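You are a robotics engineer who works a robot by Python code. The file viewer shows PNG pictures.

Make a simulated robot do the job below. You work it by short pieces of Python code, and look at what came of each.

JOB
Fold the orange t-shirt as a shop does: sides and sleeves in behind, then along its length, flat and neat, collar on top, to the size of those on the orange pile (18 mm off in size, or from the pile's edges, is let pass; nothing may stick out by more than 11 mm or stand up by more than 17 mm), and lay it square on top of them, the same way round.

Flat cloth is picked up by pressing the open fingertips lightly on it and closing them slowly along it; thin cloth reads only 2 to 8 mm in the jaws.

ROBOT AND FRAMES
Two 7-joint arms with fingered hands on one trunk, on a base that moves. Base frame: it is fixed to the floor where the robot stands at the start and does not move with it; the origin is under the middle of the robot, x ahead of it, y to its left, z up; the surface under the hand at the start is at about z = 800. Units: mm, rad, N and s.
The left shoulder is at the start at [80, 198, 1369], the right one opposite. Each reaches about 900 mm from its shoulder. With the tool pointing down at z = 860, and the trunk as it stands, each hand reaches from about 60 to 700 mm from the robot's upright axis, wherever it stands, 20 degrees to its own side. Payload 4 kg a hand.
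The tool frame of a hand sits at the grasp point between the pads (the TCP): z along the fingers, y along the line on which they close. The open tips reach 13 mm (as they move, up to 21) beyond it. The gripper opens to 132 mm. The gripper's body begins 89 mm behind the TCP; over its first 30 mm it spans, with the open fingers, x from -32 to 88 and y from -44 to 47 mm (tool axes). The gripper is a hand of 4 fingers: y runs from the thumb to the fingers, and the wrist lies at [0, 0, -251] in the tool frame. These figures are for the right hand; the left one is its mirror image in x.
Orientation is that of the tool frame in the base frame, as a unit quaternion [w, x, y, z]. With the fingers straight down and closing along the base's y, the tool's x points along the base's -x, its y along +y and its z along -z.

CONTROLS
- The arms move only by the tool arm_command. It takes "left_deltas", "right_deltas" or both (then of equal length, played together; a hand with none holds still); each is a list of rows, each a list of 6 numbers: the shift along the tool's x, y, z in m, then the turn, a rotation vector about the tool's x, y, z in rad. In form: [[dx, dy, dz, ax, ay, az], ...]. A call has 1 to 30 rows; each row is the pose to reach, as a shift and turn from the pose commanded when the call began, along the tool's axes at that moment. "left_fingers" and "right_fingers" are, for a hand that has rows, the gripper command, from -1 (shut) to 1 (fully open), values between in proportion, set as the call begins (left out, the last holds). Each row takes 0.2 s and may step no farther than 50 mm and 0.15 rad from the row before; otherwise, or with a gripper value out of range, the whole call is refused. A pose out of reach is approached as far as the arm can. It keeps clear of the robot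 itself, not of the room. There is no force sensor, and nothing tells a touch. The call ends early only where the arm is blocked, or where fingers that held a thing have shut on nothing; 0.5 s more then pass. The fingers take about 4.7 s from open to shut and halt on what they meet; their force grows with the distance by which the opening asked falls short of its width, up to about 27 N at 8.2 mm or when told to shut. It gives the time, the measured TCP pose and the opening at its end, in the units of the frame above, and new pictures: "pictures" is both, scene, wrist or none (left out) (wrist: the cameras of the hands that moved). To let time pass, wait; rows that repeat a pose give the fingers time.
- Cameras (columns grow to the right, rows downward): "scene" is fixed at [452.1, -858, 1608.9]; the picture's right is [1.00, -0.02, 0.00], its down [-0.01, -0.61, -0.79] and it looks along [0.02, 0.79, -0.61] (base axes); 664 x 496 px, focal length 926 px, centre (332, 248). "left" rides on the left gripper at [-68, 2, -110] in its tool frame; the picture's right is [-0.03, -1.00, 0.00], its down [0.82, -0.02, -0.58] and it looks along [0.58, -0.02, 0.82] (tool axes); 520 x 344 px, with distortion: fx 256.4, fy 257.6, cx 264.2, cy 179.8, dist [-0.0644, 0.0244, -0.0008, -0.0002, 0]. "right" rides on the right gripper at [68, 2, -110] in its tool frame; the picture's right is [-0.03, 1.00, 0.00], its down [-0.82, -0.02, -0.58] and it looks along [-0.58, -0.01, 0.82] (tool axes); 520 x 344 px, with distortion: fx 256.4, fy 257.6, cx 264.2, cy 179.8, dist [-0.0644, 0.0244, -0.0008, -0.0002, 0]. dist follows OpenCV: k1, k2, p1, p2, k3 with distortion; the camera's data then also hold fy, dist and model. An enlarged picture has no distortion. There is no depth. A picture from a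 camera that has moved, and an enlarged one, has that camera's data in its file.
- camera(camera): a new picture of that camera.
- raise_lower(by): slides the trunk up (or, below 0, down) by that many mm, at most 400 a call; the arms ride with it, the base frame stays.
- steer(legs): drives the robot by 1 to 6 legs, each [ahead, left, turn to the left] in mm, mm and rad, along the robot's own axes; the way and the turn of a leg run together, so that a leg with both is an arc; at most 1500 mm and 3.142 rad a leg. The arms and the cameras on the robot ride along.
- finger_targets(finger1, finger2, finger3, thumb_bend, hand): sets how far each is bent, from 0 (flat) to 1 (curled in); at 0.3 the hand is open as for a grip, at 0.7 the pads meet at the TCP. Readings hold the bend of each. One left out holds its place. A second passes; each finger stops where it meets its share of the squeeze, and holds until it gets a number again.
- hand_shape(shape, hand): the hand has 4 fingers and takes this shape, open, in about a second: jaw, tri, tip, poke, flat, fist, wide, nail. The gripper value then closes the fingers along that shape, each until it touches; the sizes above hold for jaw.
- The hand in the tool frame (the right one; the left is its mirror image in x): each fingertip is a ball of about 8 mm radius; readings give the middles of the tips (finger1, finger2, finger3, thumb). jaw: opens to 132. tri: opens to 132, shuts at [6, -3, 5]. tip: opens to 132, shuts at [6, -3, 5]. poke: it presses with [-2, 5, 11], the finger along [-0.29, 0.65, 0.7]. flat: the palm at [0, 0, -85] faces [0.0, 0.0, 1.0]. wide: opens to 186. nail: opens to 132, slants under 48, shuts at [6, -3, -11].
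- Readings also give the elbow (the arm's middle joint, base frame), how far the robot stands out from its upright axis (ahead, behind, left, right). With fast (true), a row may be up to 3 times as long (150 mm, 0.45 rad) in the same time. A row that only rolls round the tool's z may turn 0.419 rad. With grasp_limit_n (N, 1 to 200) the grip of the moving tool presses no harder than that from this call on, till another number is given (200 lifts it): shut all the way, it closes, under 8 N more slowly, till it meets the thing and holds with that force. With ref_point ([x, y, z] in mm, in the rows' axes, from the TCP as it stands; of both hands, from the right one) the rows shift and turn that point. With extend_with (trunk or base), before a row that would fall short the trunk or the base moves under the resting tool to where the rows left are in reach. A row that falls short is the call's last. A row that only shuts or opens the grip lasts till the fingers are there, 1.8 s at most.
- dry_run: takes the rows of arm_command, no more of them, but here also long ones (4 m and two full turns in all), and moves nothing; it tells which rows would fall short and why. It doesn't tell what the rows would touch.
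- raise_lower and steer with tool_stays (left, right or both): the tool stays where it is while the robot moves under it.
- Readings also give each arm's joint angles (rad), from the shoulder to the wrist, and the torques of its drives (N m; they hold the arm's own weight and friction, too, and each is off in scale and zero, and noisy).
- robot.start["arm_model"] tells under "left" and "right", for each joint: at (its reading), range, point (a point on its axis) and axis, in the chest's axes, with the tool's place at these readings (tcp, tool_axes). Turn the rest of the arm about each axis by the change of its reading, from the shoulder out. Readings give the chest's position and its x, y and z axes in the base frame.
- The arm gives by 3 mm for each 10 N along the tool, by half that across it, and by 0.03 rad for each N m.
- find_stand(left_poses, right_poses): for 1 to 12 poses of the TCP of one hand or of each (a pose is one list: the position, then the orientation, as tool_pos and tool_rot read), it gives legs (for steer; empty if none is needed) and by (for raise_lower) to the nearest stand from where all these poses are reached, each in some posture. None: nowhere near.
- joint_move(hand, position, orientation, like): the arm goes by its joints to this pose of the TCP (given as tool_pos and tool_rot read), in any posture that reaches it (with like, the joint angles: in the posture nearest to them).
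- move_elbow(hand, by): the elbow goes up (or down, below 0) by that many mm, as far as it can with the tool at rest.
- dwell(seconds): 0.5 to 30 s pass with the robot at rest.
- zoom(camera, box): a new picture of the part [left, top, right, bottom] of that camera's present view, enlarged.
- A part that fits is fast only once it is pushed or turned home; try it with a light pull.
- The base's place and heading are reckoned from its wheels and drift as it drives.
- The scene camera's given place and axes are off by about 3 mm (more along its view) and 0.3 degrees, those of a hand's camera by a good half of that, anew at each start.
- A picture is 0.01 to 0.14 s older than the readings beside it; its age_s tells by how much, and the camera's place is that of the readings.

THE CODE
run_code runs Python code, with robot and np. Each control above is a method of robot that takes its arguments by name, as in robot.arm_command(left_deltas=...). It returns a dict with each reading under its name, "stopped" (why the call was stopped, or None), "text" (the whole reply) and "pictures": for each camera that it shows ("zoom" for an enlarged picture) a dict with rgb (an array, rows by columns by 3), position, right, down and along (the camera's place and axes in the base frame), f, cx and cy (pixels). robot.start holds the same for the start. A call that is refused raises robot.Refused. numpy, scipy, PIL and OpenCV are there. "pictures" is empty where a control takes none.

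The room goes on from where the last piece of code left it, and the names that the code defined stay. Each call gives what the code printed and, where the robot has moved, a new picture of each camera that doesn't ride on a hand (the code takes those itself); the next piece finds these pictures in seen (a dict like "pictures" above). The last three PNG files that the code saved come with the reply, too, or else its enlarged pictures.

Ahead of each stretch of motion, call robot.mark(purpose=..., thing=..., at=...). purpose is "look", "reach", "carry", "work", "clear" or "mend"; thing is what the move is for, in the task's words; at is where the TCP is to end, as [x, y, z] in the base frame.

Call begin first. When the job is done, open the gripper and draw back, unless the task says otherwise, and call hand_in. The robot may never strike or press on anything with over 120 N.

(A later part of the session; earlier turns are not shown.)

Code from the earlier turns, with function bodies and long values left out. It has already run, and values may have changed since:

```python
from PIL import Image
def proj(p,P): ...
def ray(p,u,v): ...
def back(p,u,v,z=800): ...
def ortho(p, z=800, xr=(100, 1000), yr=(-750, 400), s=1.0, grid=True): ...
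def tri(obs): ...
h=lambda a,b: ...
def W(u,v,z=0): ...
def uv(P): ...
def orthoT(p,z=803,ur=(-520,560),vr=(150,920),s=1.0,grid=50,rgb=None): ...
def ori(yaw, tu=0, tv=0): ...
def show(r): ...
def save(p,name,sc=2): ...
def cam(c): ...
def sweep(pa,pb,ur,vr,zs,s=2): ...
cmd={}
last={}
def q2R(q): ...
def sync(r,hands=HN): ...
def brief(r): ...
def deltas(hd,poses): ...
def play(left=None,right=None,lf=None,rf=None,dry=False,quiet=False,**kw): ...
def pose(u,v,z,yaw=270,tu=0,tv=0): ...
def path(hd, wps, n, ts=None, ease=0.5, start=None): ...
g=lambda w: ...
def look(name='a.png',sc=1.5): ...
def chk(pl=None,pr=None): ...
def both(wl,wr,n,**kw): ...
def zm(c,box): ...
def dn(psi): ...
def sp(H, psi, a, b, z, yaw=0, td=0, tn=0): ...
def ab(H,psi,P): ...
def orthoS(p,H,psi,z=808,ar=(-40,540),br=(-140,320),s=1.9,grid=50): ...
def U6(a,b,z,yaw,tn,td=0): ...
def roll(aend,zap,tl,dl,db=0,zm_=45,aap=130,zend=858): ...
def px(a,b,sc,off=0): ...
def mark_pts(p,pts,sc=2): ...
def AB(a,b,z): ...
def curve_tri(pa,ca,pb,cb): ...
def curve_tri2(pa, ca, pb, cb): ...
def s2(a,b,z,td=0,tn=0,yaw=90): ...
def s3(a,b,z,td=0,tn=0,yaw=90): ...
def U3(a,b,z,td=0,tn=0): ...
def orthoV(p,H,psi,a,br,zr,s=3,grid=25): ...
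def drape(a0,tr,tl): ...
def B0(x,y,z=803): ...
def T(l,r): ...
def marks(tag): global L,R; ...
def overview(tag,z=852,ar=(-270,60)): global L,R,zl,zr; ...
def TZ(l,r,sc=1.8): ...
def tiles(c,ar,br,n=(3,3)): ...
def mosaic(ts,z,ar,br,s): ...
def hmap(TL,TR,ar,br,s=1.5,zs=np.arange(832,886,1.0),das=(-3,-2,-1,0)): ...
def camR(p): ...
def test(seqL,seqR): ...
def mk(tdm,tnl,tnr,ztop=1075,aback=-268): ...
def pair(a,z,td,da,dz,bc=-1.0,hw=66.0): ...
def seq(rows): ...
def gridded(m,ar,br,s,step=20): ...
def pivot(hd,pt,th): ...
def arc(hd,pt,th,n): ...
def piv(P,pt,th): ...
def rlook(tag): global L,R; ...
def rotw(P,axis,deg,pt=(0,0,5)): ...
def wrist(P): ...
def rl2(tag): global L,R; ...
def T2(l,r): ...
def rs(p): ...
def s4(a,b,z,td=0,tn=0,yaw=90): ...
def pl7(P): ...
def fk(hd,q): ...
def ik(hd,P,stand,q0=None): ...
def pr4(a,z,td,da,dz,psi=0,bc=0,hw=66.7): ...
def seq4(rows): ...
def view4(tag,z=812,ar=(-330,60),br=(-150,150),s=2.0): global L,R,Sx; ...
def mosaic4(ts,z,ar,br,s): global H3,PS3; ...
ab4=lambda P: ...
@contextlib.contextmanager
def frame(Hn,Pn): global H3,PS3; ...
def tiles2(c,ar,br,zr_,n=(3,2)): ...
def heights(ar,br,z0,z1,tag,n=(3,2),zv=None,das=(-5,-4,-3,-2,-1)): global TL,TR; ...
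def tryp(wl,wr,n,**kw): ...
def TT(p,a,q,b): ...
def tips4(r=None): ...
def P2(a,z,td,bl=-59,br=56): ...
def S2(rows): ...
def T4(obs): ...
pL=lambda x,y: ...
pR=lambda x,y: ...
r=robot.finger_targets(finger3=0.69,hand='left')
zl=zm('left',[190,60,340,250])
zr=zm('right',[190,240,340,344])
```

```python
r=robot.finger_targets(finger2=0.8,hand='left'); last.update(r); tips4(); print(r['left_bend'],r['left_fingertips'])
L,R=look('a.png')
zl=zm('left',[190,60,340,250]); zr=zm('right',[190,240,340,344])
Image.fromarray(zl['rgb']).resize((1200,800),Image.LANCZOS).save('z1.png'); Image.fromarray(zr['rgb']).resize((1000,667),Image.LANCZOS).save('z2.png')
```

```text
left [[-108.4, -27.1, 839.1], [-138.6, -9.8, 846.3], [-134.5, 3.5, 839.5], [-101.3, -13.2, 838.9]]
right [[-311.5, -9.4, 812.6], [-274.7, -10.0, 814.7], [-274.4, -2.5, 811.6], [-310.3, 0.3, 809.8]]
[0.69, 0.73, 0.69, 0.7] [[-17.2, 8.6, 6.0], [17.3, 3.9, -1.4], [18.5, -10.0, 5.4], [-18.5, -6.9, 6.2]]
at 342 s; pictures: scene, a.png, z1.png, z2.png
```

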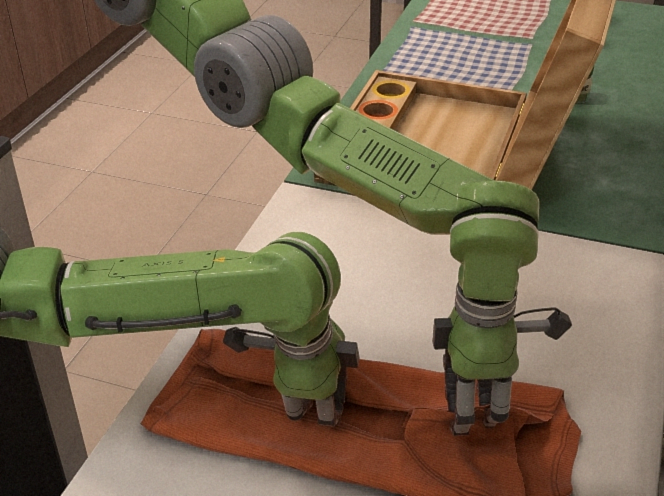

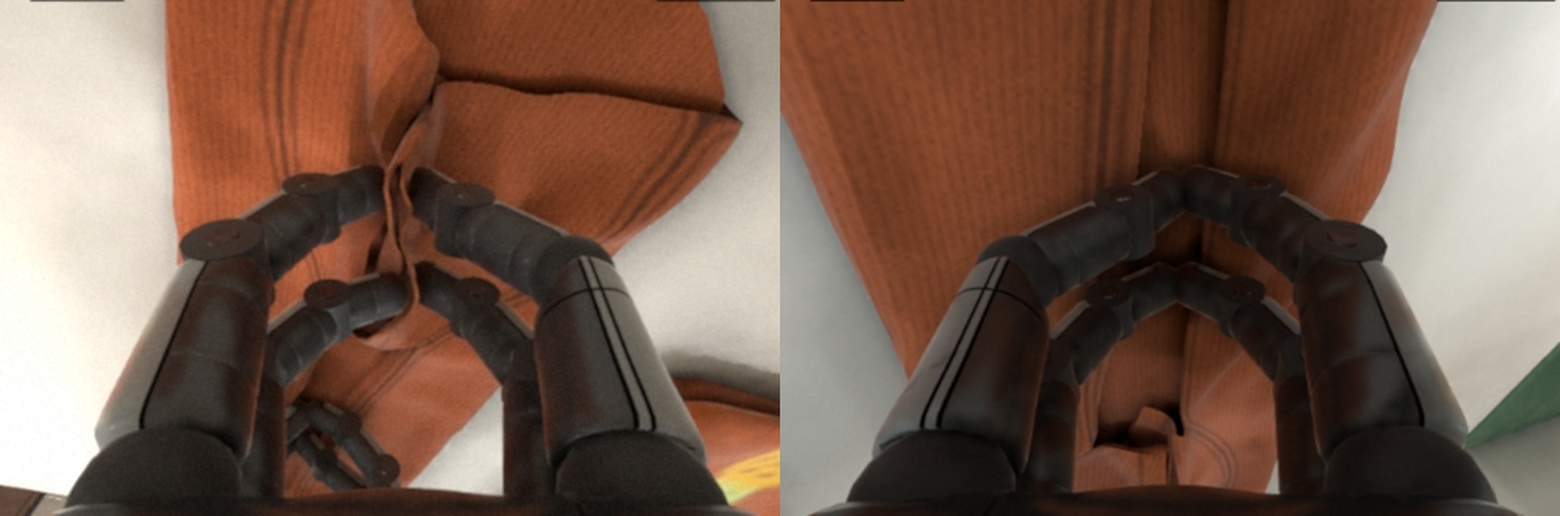

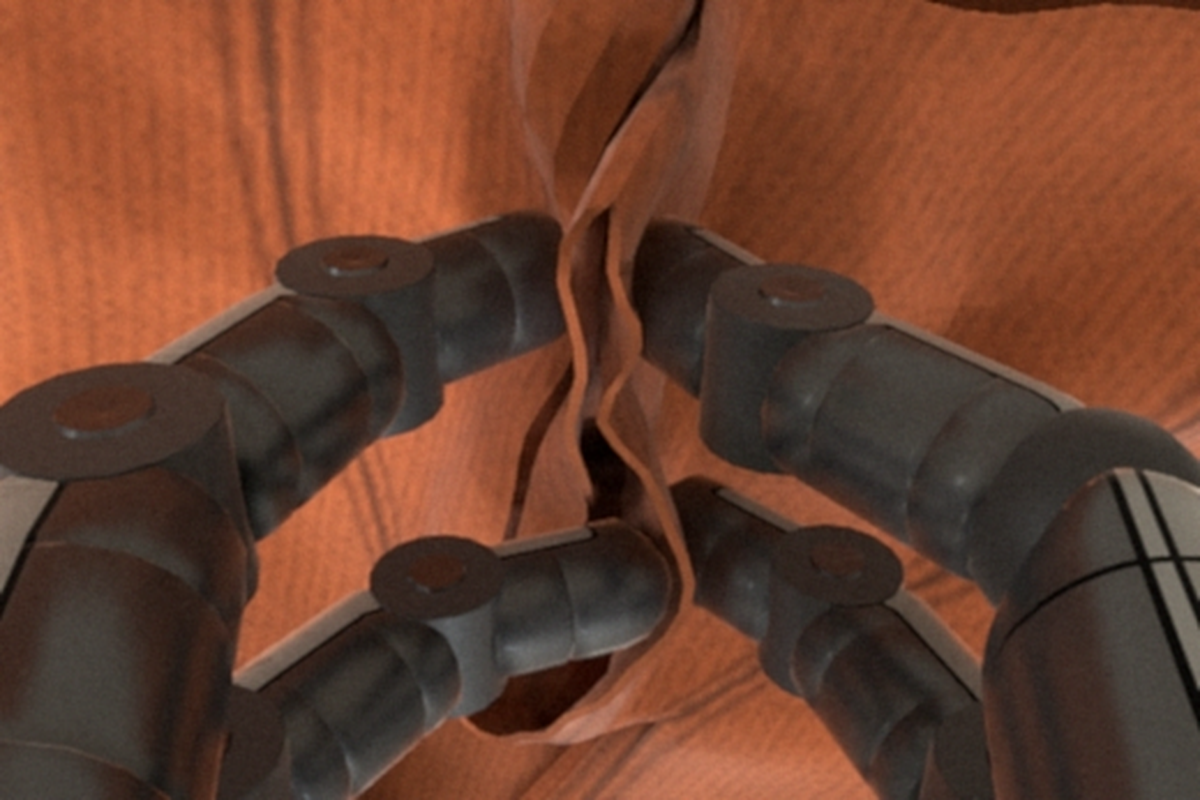

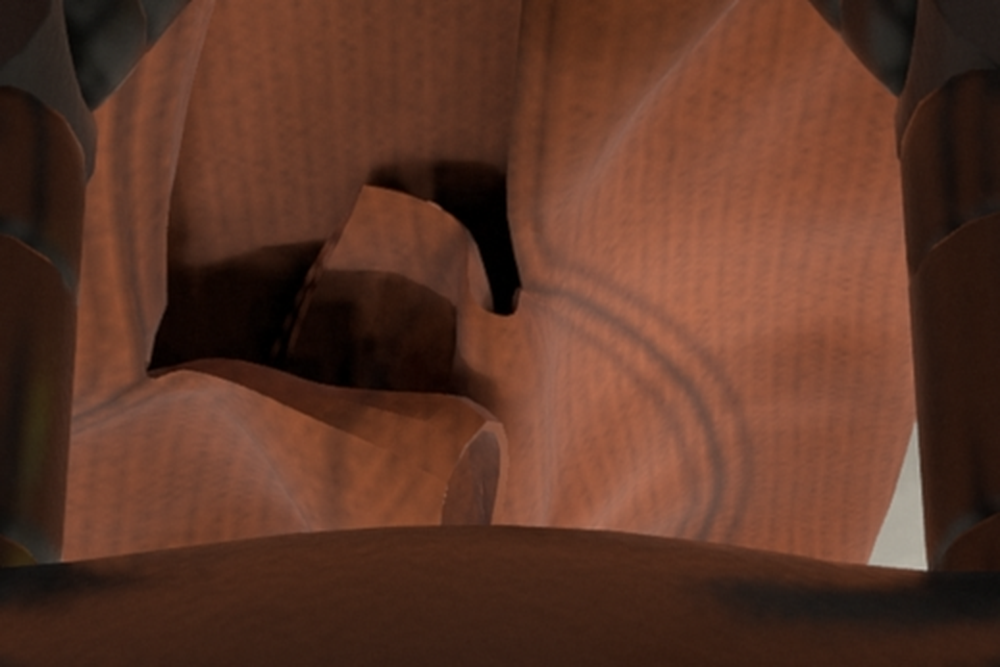

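```python
r=robot.finger_targets(finger1=0.6,thumb_bend=0.69,hand='left'); last.update(r); tips4(); print(r['left_bend'],r['left_fingertips'])
L,R=look('a.png')
zl=zm('left',[170,20,370,250]); zs=zm('scene',[380,370,560,496])
Image.fromarray(zl['rgb']).resize((1200,800),Image.LANCZOS).save('z1.png'); Image.fromarray(zs['rgb']).resize((1100,822),Image.LANCZOS).save('z2.png')
```

```text
left [[-111.4, -37.9, 840.0], [-136.9, -2.5, 849.1], [-131.7, 7.6, 837.9], [-100.9, -10.9, 839.0]]
right [[-311.5, -9.4, 812.6], [-274.7, -10.0, 814.7], [-274.4, -2.5, 811.6], [-310.3, 0.3, 809.8]]
[0.63, 0.77, 0.66, 0.7] [[-18.4, 19.7, 5.1], [18.4, -3.5, -4.2], [17.5, -14.8, 7.0], [-18.0, -9.2, 6.1]]
at 343 s; pictures: scene, a.png, z1.png, z2.png
```

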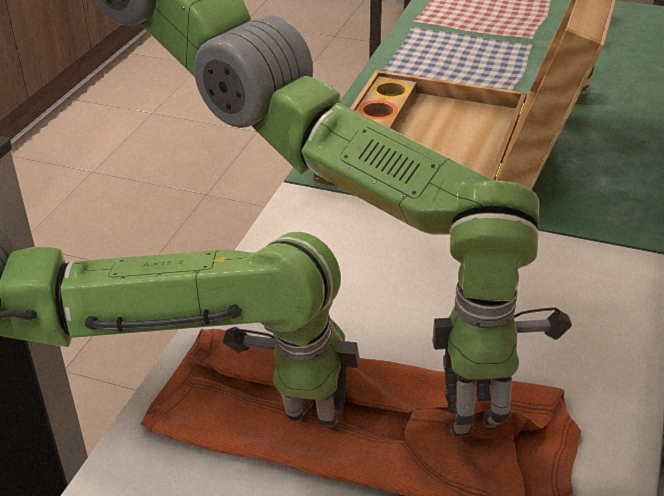

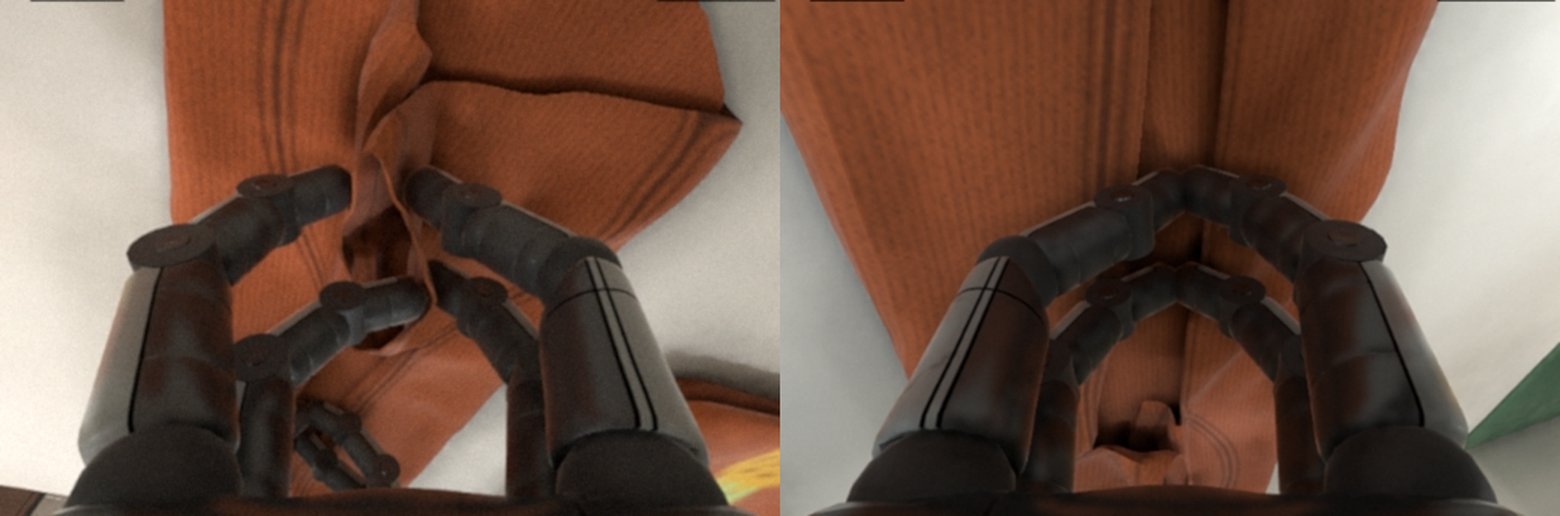

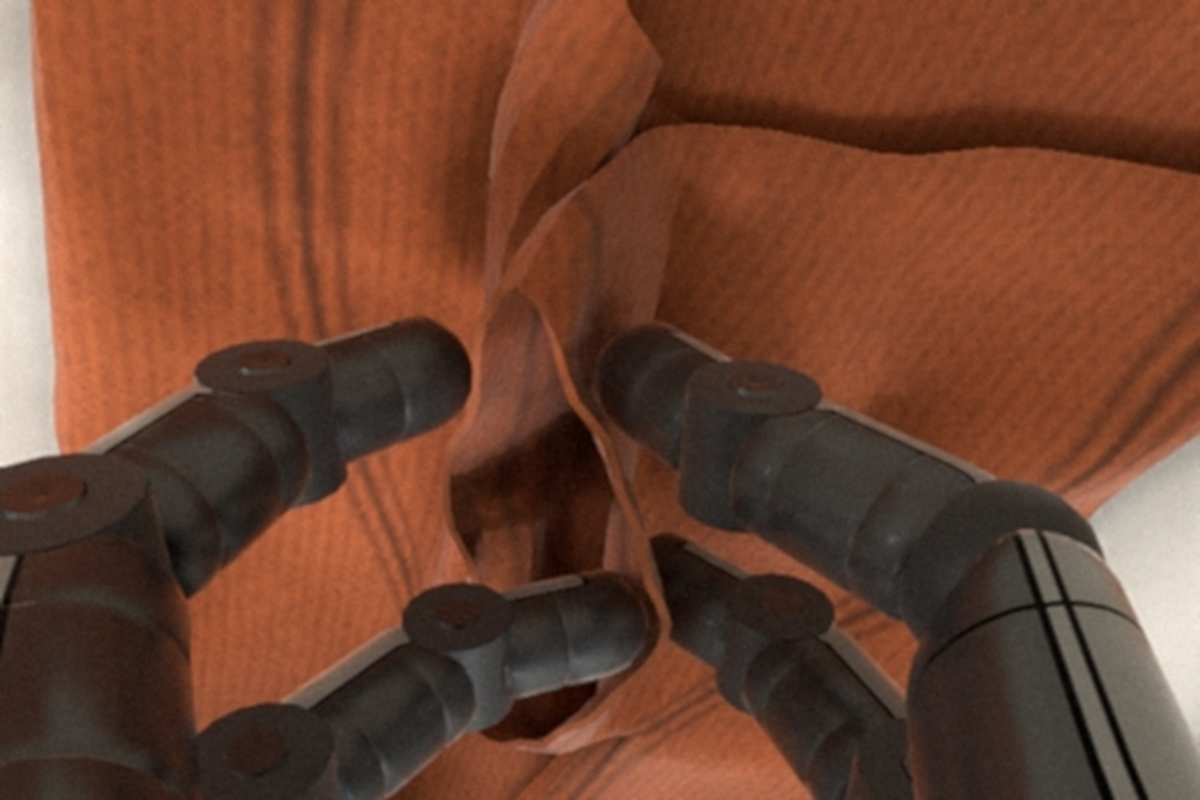

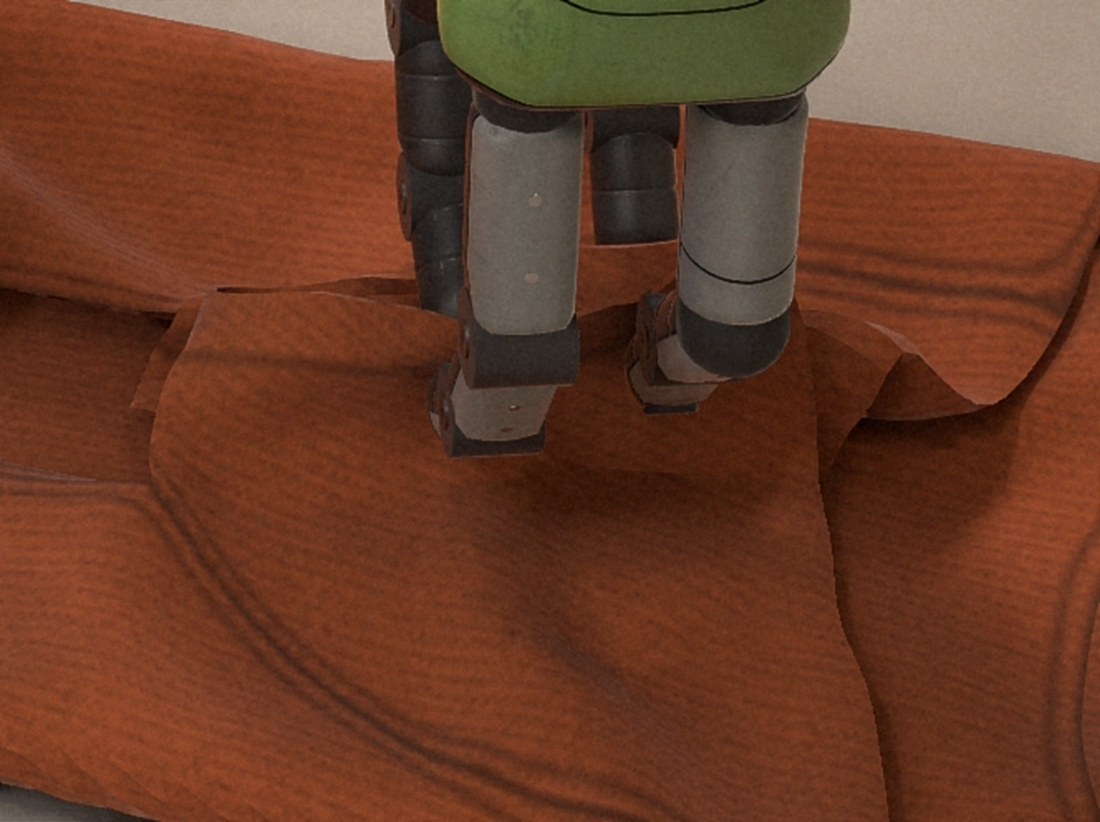

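```python
wl=[s4(-123,-19,836,0,-2,yaw=22),s4(-122,-17,824.5,0,-3,yaw=22),s4(-108,21,824,0,-3,yaw=22),s4(-110,19,846,0,-3,yaw=22)]
robot.mark(purpose='mend',thing='orange t-shirt left sleeve',at=[float(x) for x in wl[-1][0]])
pl=path('left',wl,12,ts=np.array([2,4,9.5,12]),ease=0); ok,t=chk(pl,[cmd['right']]*12); print(ok,t)
if ok:
    r=play(pl,[cmd['right']]*12)
    tips4(); L,R=look('a.png')
    zl=zm('left',[130,0,390,260]); zs=zm('scene',[380,370,560,496])
    Image.fromarray(zl['rgb']).resize((1200,800),Image.LANCZOS).save('z1.png'); Image.fromarray(zs['rgb']).resize((1100,822),Image.LANCZOS).save('z2.png')
```

```text
True 
t 346.2 stopped None chest [74.3, 18.2, 1390.9]
left uvz [ 26.3 645.  846.3] err [0.3 0.  0.3] rot [-0.006  0.003  0.001] w 19.0 tips [[-18.2, 24.7, 4.9], [17.9, -3.5, -6.2], [17.5, -14.8, 7.0], [-18.0, -9.2, 6.1]] 
   q [-0.375, 0.522, 0.407, 0.511, 2.669, 1.696, -1.325] tq [0.42, 17.35, 12.61, 5.93, 0.05, 0.01, -0.05]
right uvz [ 47.2 461.9 816.3] err [0.2 0.9 2.1] rot [ 0.     0.001 -0.004] w 0.0 tips [[17.6, 8.2, 5.7], [-19.0, 4.4, 4.0], [-18.2, -3.6, 4.6], [17.8, -2.0, 5.4]] 
   q [-0.379, -0.229, 0.468, 1.396, 2.855, 1.834, 1.229] tq [-0.59, 5.97, 8.0, 5.67, 0.15, -0.07, 0.01]
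left [[-102.4, -10.7, 840.0], [-125.3, 28.4, 852.9], [-120.6, 39.3, 840.2], [-89.8, 20.8, 840.4]]
right [[-311.6, -9.5, 812.6], [-274.9, -10.1, 814.7], [-274.6, -2.6, 811.6], [-310.5, 0.3, 809.8]]
at 346 s; pictures: scene, a.png, z1.png, z2.png
```

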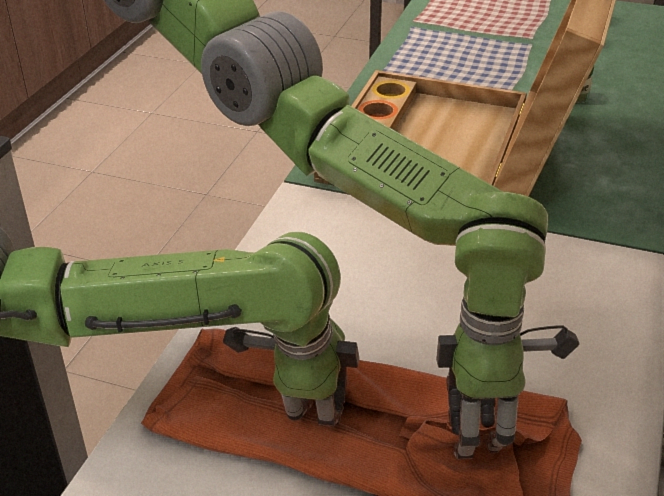

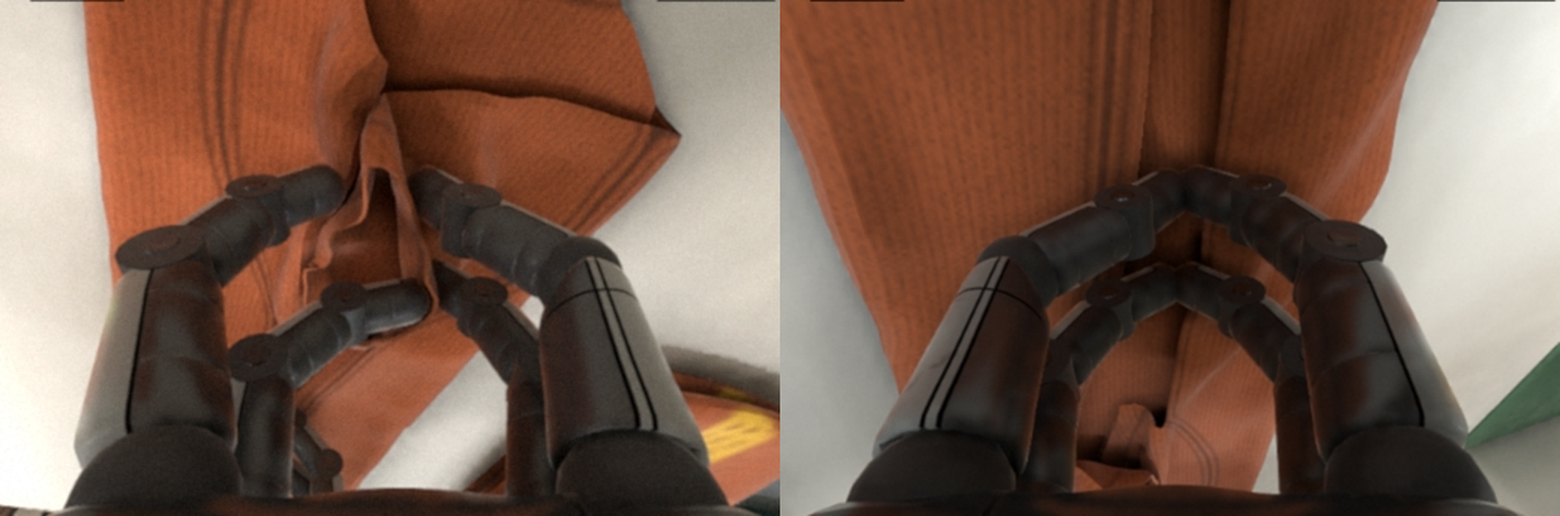

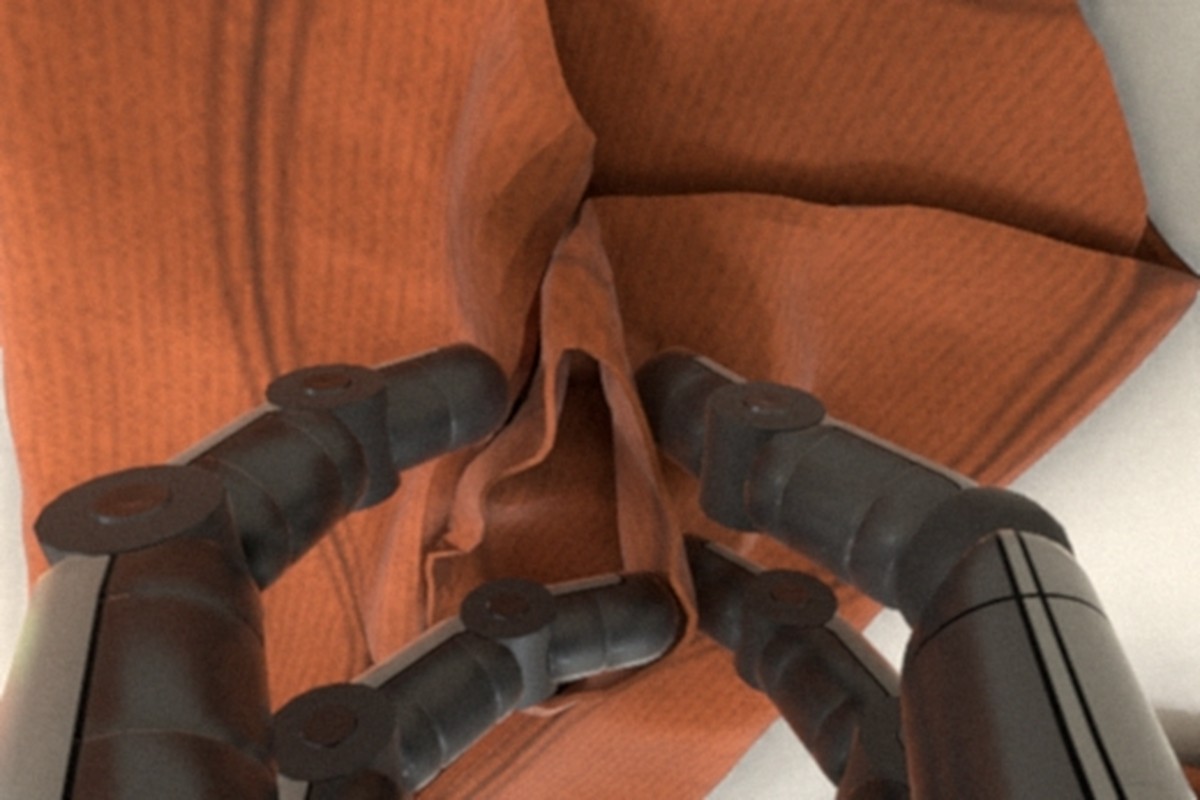

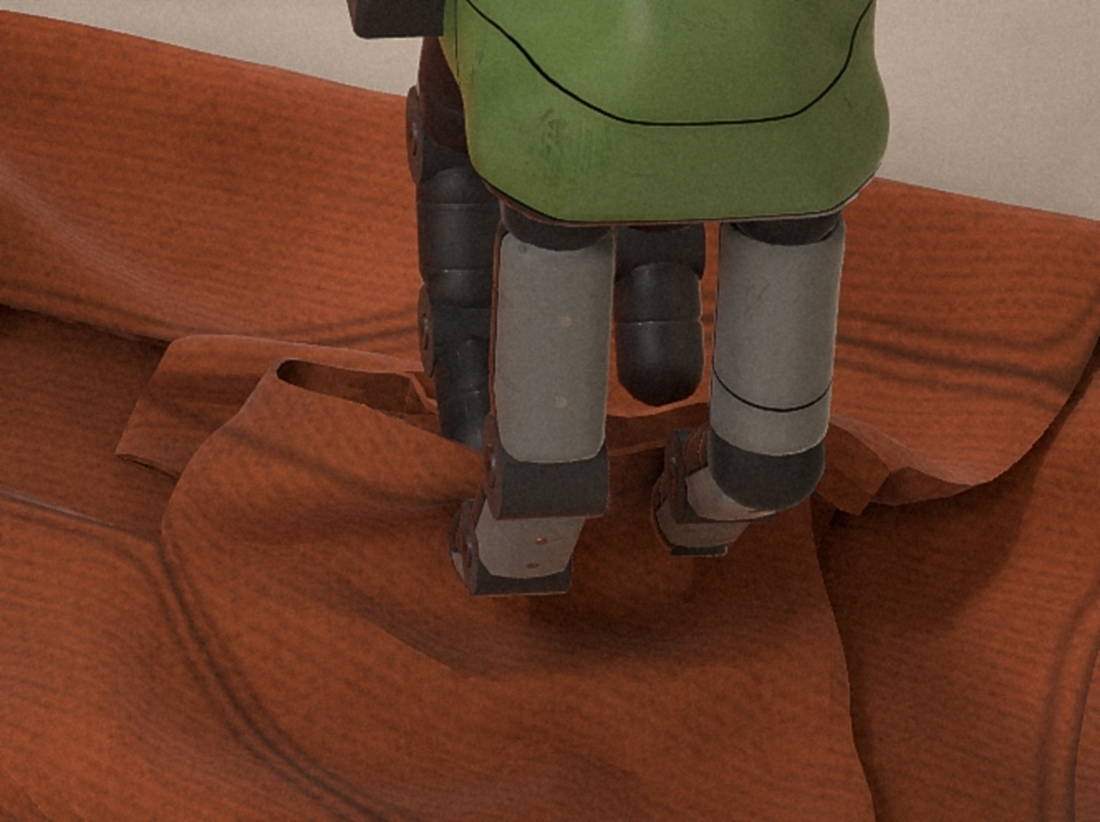

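```python
view4('a',z=810,ar=(-300,20),s=2.2)
zr=zm('right',[190,240,340,344]); Image.fromarray(zr['rgb']).resize((1000,667),Image.LANCZOS).save('z2.png')
```

```text
at 346 s; pictures: a.png, ao.png, z2.png
```

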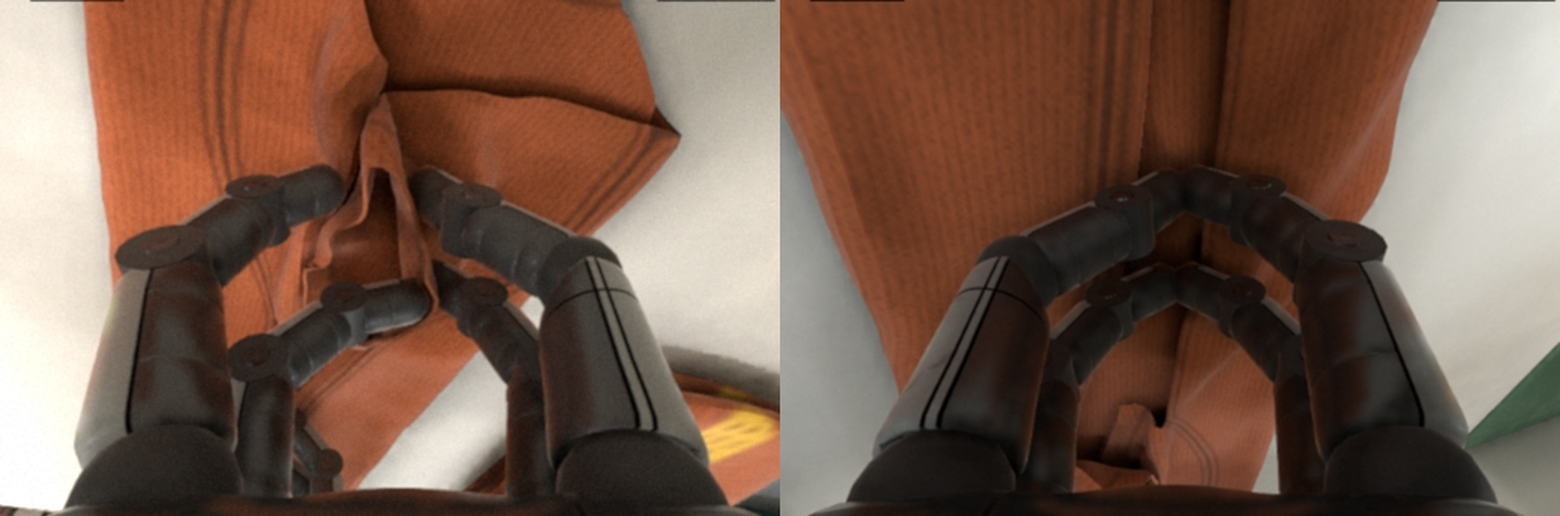

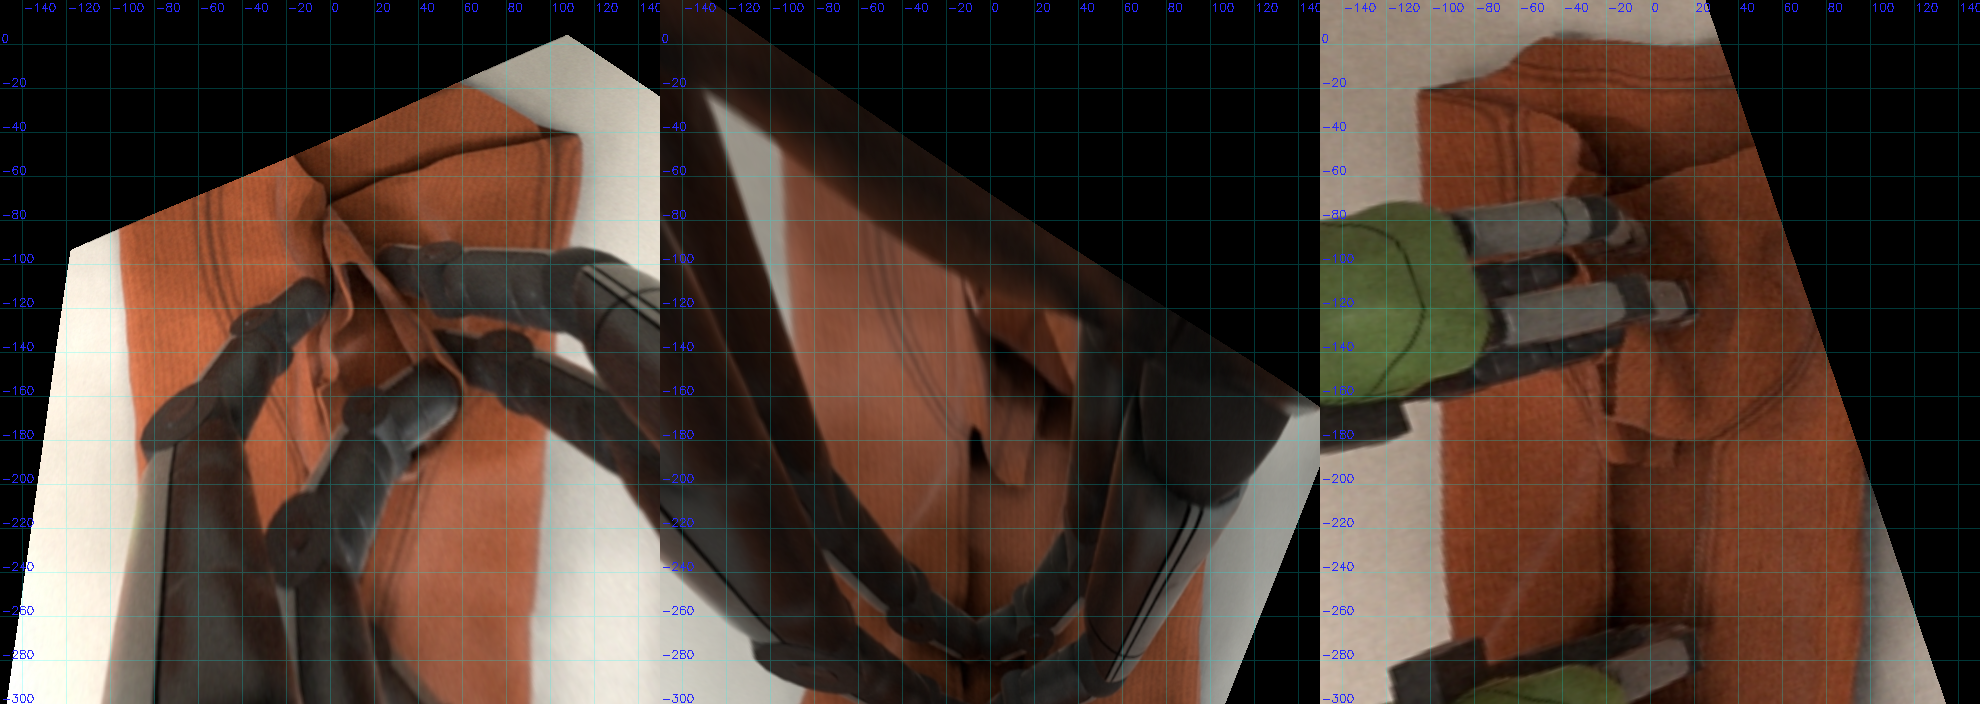

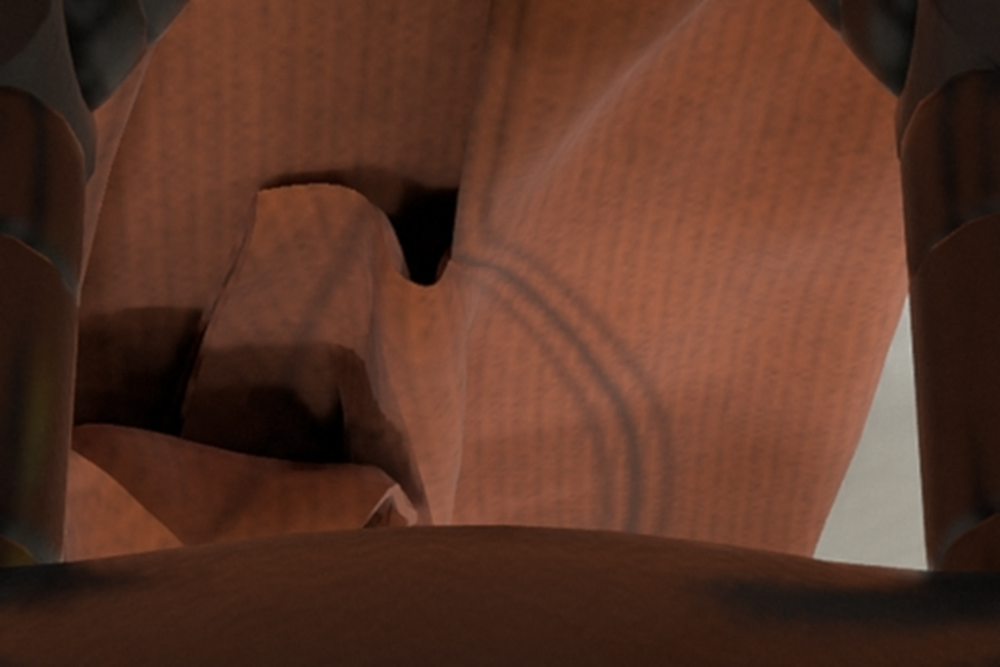

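```python
wl=[s4(-114,36,895,0,-12,yaw=20)]
robot.mark(purpose='mend',thing='orange t-shirt right sleeve',at=[float(x) for x in wl[-1][0]])
pl=path('left',wl,5); ok,t=chk(pl,[cmd['right']]*5); print(ok,t)
if ok:
    r=play(pl,[cmd['right']]*5)
    tips4(); L,R=look('a.png')
    zr=zm('right',[190,240,340,344]); zs=zm('scene',[380,370,560,496])
    Image.fromarray(zr['rgb']).resize((1000,667),Image.LANCZOS).save('z1.png'); Image.fromarray(zs['rgb']).resize((1100,822),Image.LANCZOS).save('z2.png')
```

```text
True 
t 347.7 stopped None chest [74.6, 18.0, 1390.9]
left uvz [  9.3 640.9 895.1] err [ 0.3 -0.1  0.1] rot [0.002 0.004 0.002] w 19.0 tips [[-18.2, 24.7, 4.9], [17.9, -3.5, -6.2], [17.7, -14.6, 6.3], [-18.0, -9.2, 6.1]] 
   q [-0.339, 0.386, 0.581, 0.632, 2.747, 1.854, -1.463] tq [0.46, 16.73, 13.55, 6.35, 0.12, 0.11, -0.08]
right uvz [ 47.2 462.  816.3] err [0.2 1.  2.1] rot [ 0.     0.001 -0.004] w 0.0 tips [[17.6, 8.2, 5.7], [-19.0, 4.4, 4.0], [-18.2, -3.6, 4.6], [18.3, -0.8, 5.1]] 
   q [-0.379, -0.229, 0.468, 1.396, 2.854, 1.834, 1.229] tq [-0.42, 5.3, 8.13, 5.76, 0.04, -0.16, -0.01]
left [[-105.5, 7.9, 884.3], [-129.7, 43.7, 903.1], [-125.7, 56.4, 893.0], [-94.1, 39.4, 889.6]]
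right [[-311.5, -9.4, 812.6], [-274.7, -10.0, 814.7], [-274.4, -2.5, 811.6], [-311.0, -0.6, 810.4]]
at 348 s; pictures: scene, a.png, z1.png, z2.png
```

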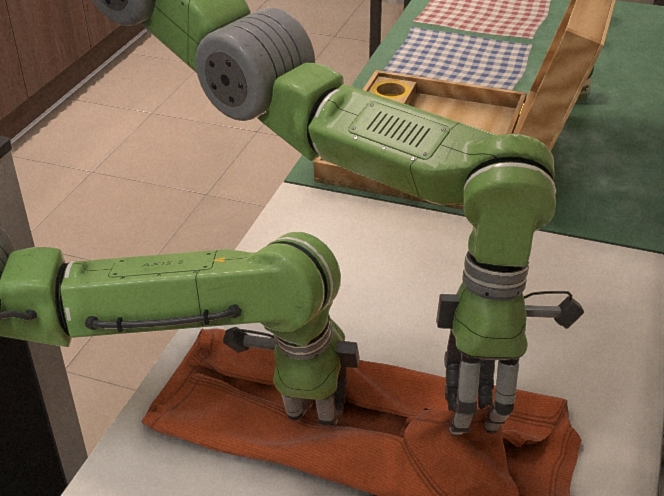

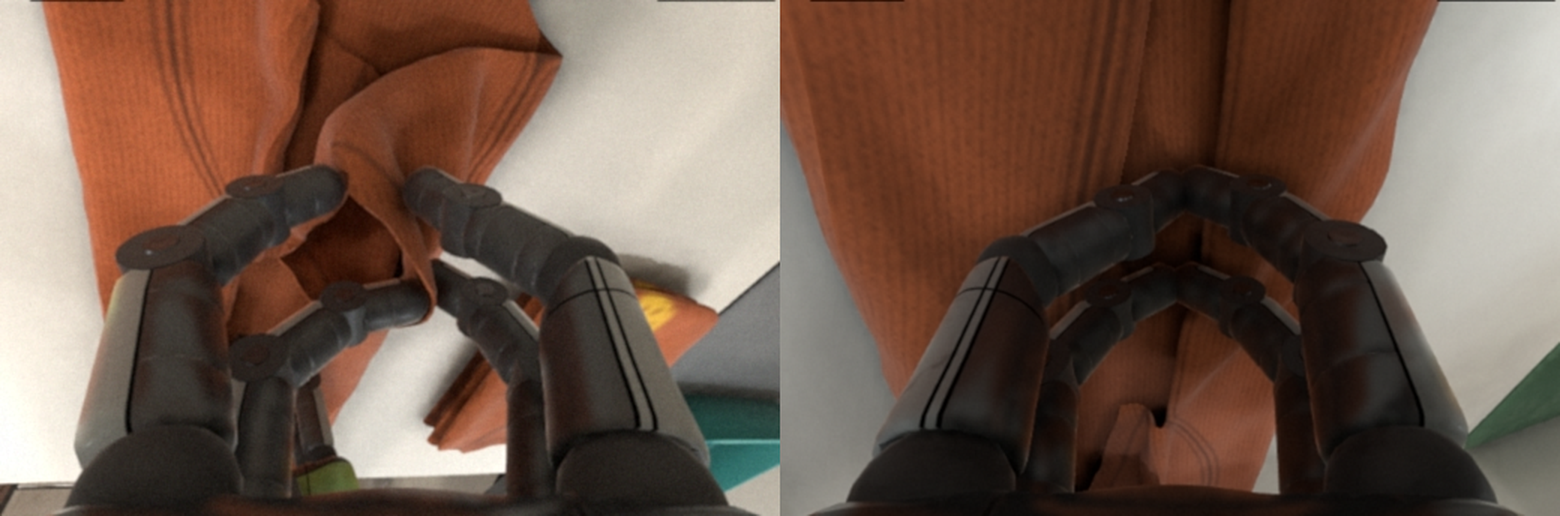

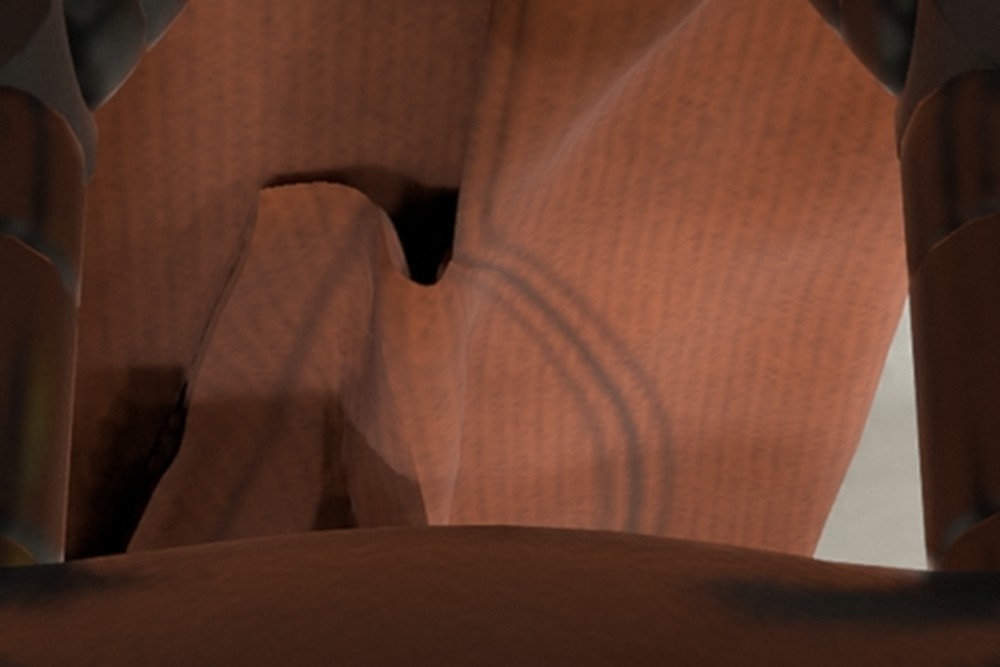

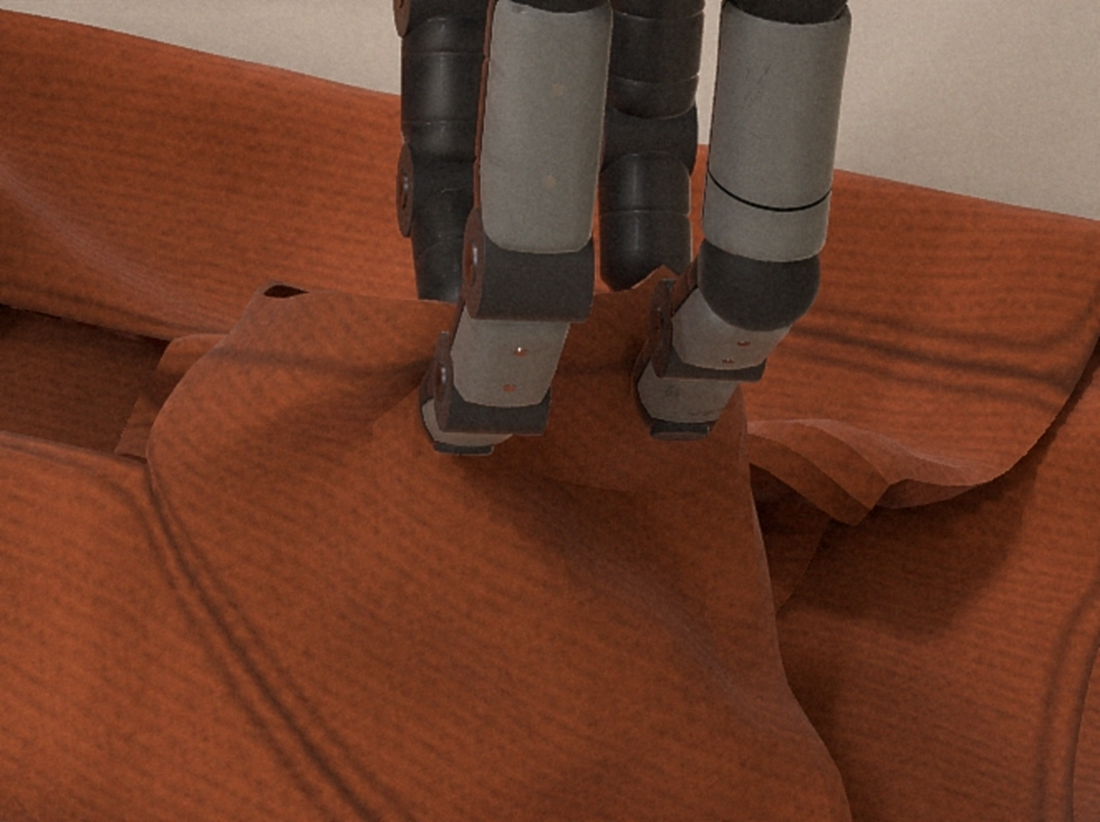

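```python
wl=[s4(-135,-2,885,0,-9,yaw=28),s4(-156,-32,856,0,-6,yaw=35)]
robot.mark(purpose='mend',thing='orange t-shirt right sleeve',at=[float(x) for x in wl[-1][0]])
pl=path('left',wl,8); ok,t=chk(pl,[cmd['right']]*8); print(ok,t)
if ok:
    r=play(pl,[cmd['right']]*8)
    tips4(); view4('a',z=810,ar=(-300,20),s=2.2)
    zs=zm('scene',[380,370,560,496]); Image.fromarray(zs['rgb']).resize((1100,822),Image.LANCZOS).save('z2.png')
```

```text
True 
t 350.0 stopped None chest [74.3, 18.5, 1390.9]
left uvz [ 77.6 598.7 855.6] err [ 0.6 -0.3 -0.4] rot [ 0.001 -0.002  0.003] w 19.0 tips [[-18.2, 24.7, 4.9], [17.9, -3.5, -6.2], [17.7, -14.6, 6.3], [-18.0, -9.2, 6.1]] 
   q [-0.283, 0.131, 0.677, 0.789, 2.632, 1.904, -1.279] tq [0.64, 13.04, 12.57, 6.6, 0.12, -0.05, -0.02]
right uvz [ 47.4 462.  816.3] err [0.4 1.  2.1] rot [ 0.     0.001 -0.004] w 0.0 tips [[17.6, 8.2, 5.7], [-19.0, 4.4, 4.0], [-18.2, -3.6, 4.6], [18.3, -0.8, 5.1]] 
   q [-0.379, -0.227, 0.466, 1.395, 2.855, 1.834, 1.229] tq [-0.32, 5.82, 8.04, 5.68, 0.11, -0.09, -0.02]
left [[-155.7, -62.6, 847.5], [-169.0, -20.2, 863.2], [-162.4, -10.0, 851.7], [-136.3, -34.8, 849.2]]
right [[-311.6, -9.6, 812.6], [-274.8, -10.2, 814.7], [-274.5, -2.7, 811.6], [-311.1, -0.8, 810.4]]
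at 350 s; pictures: scene, a.png, ao.png, z2.png
```

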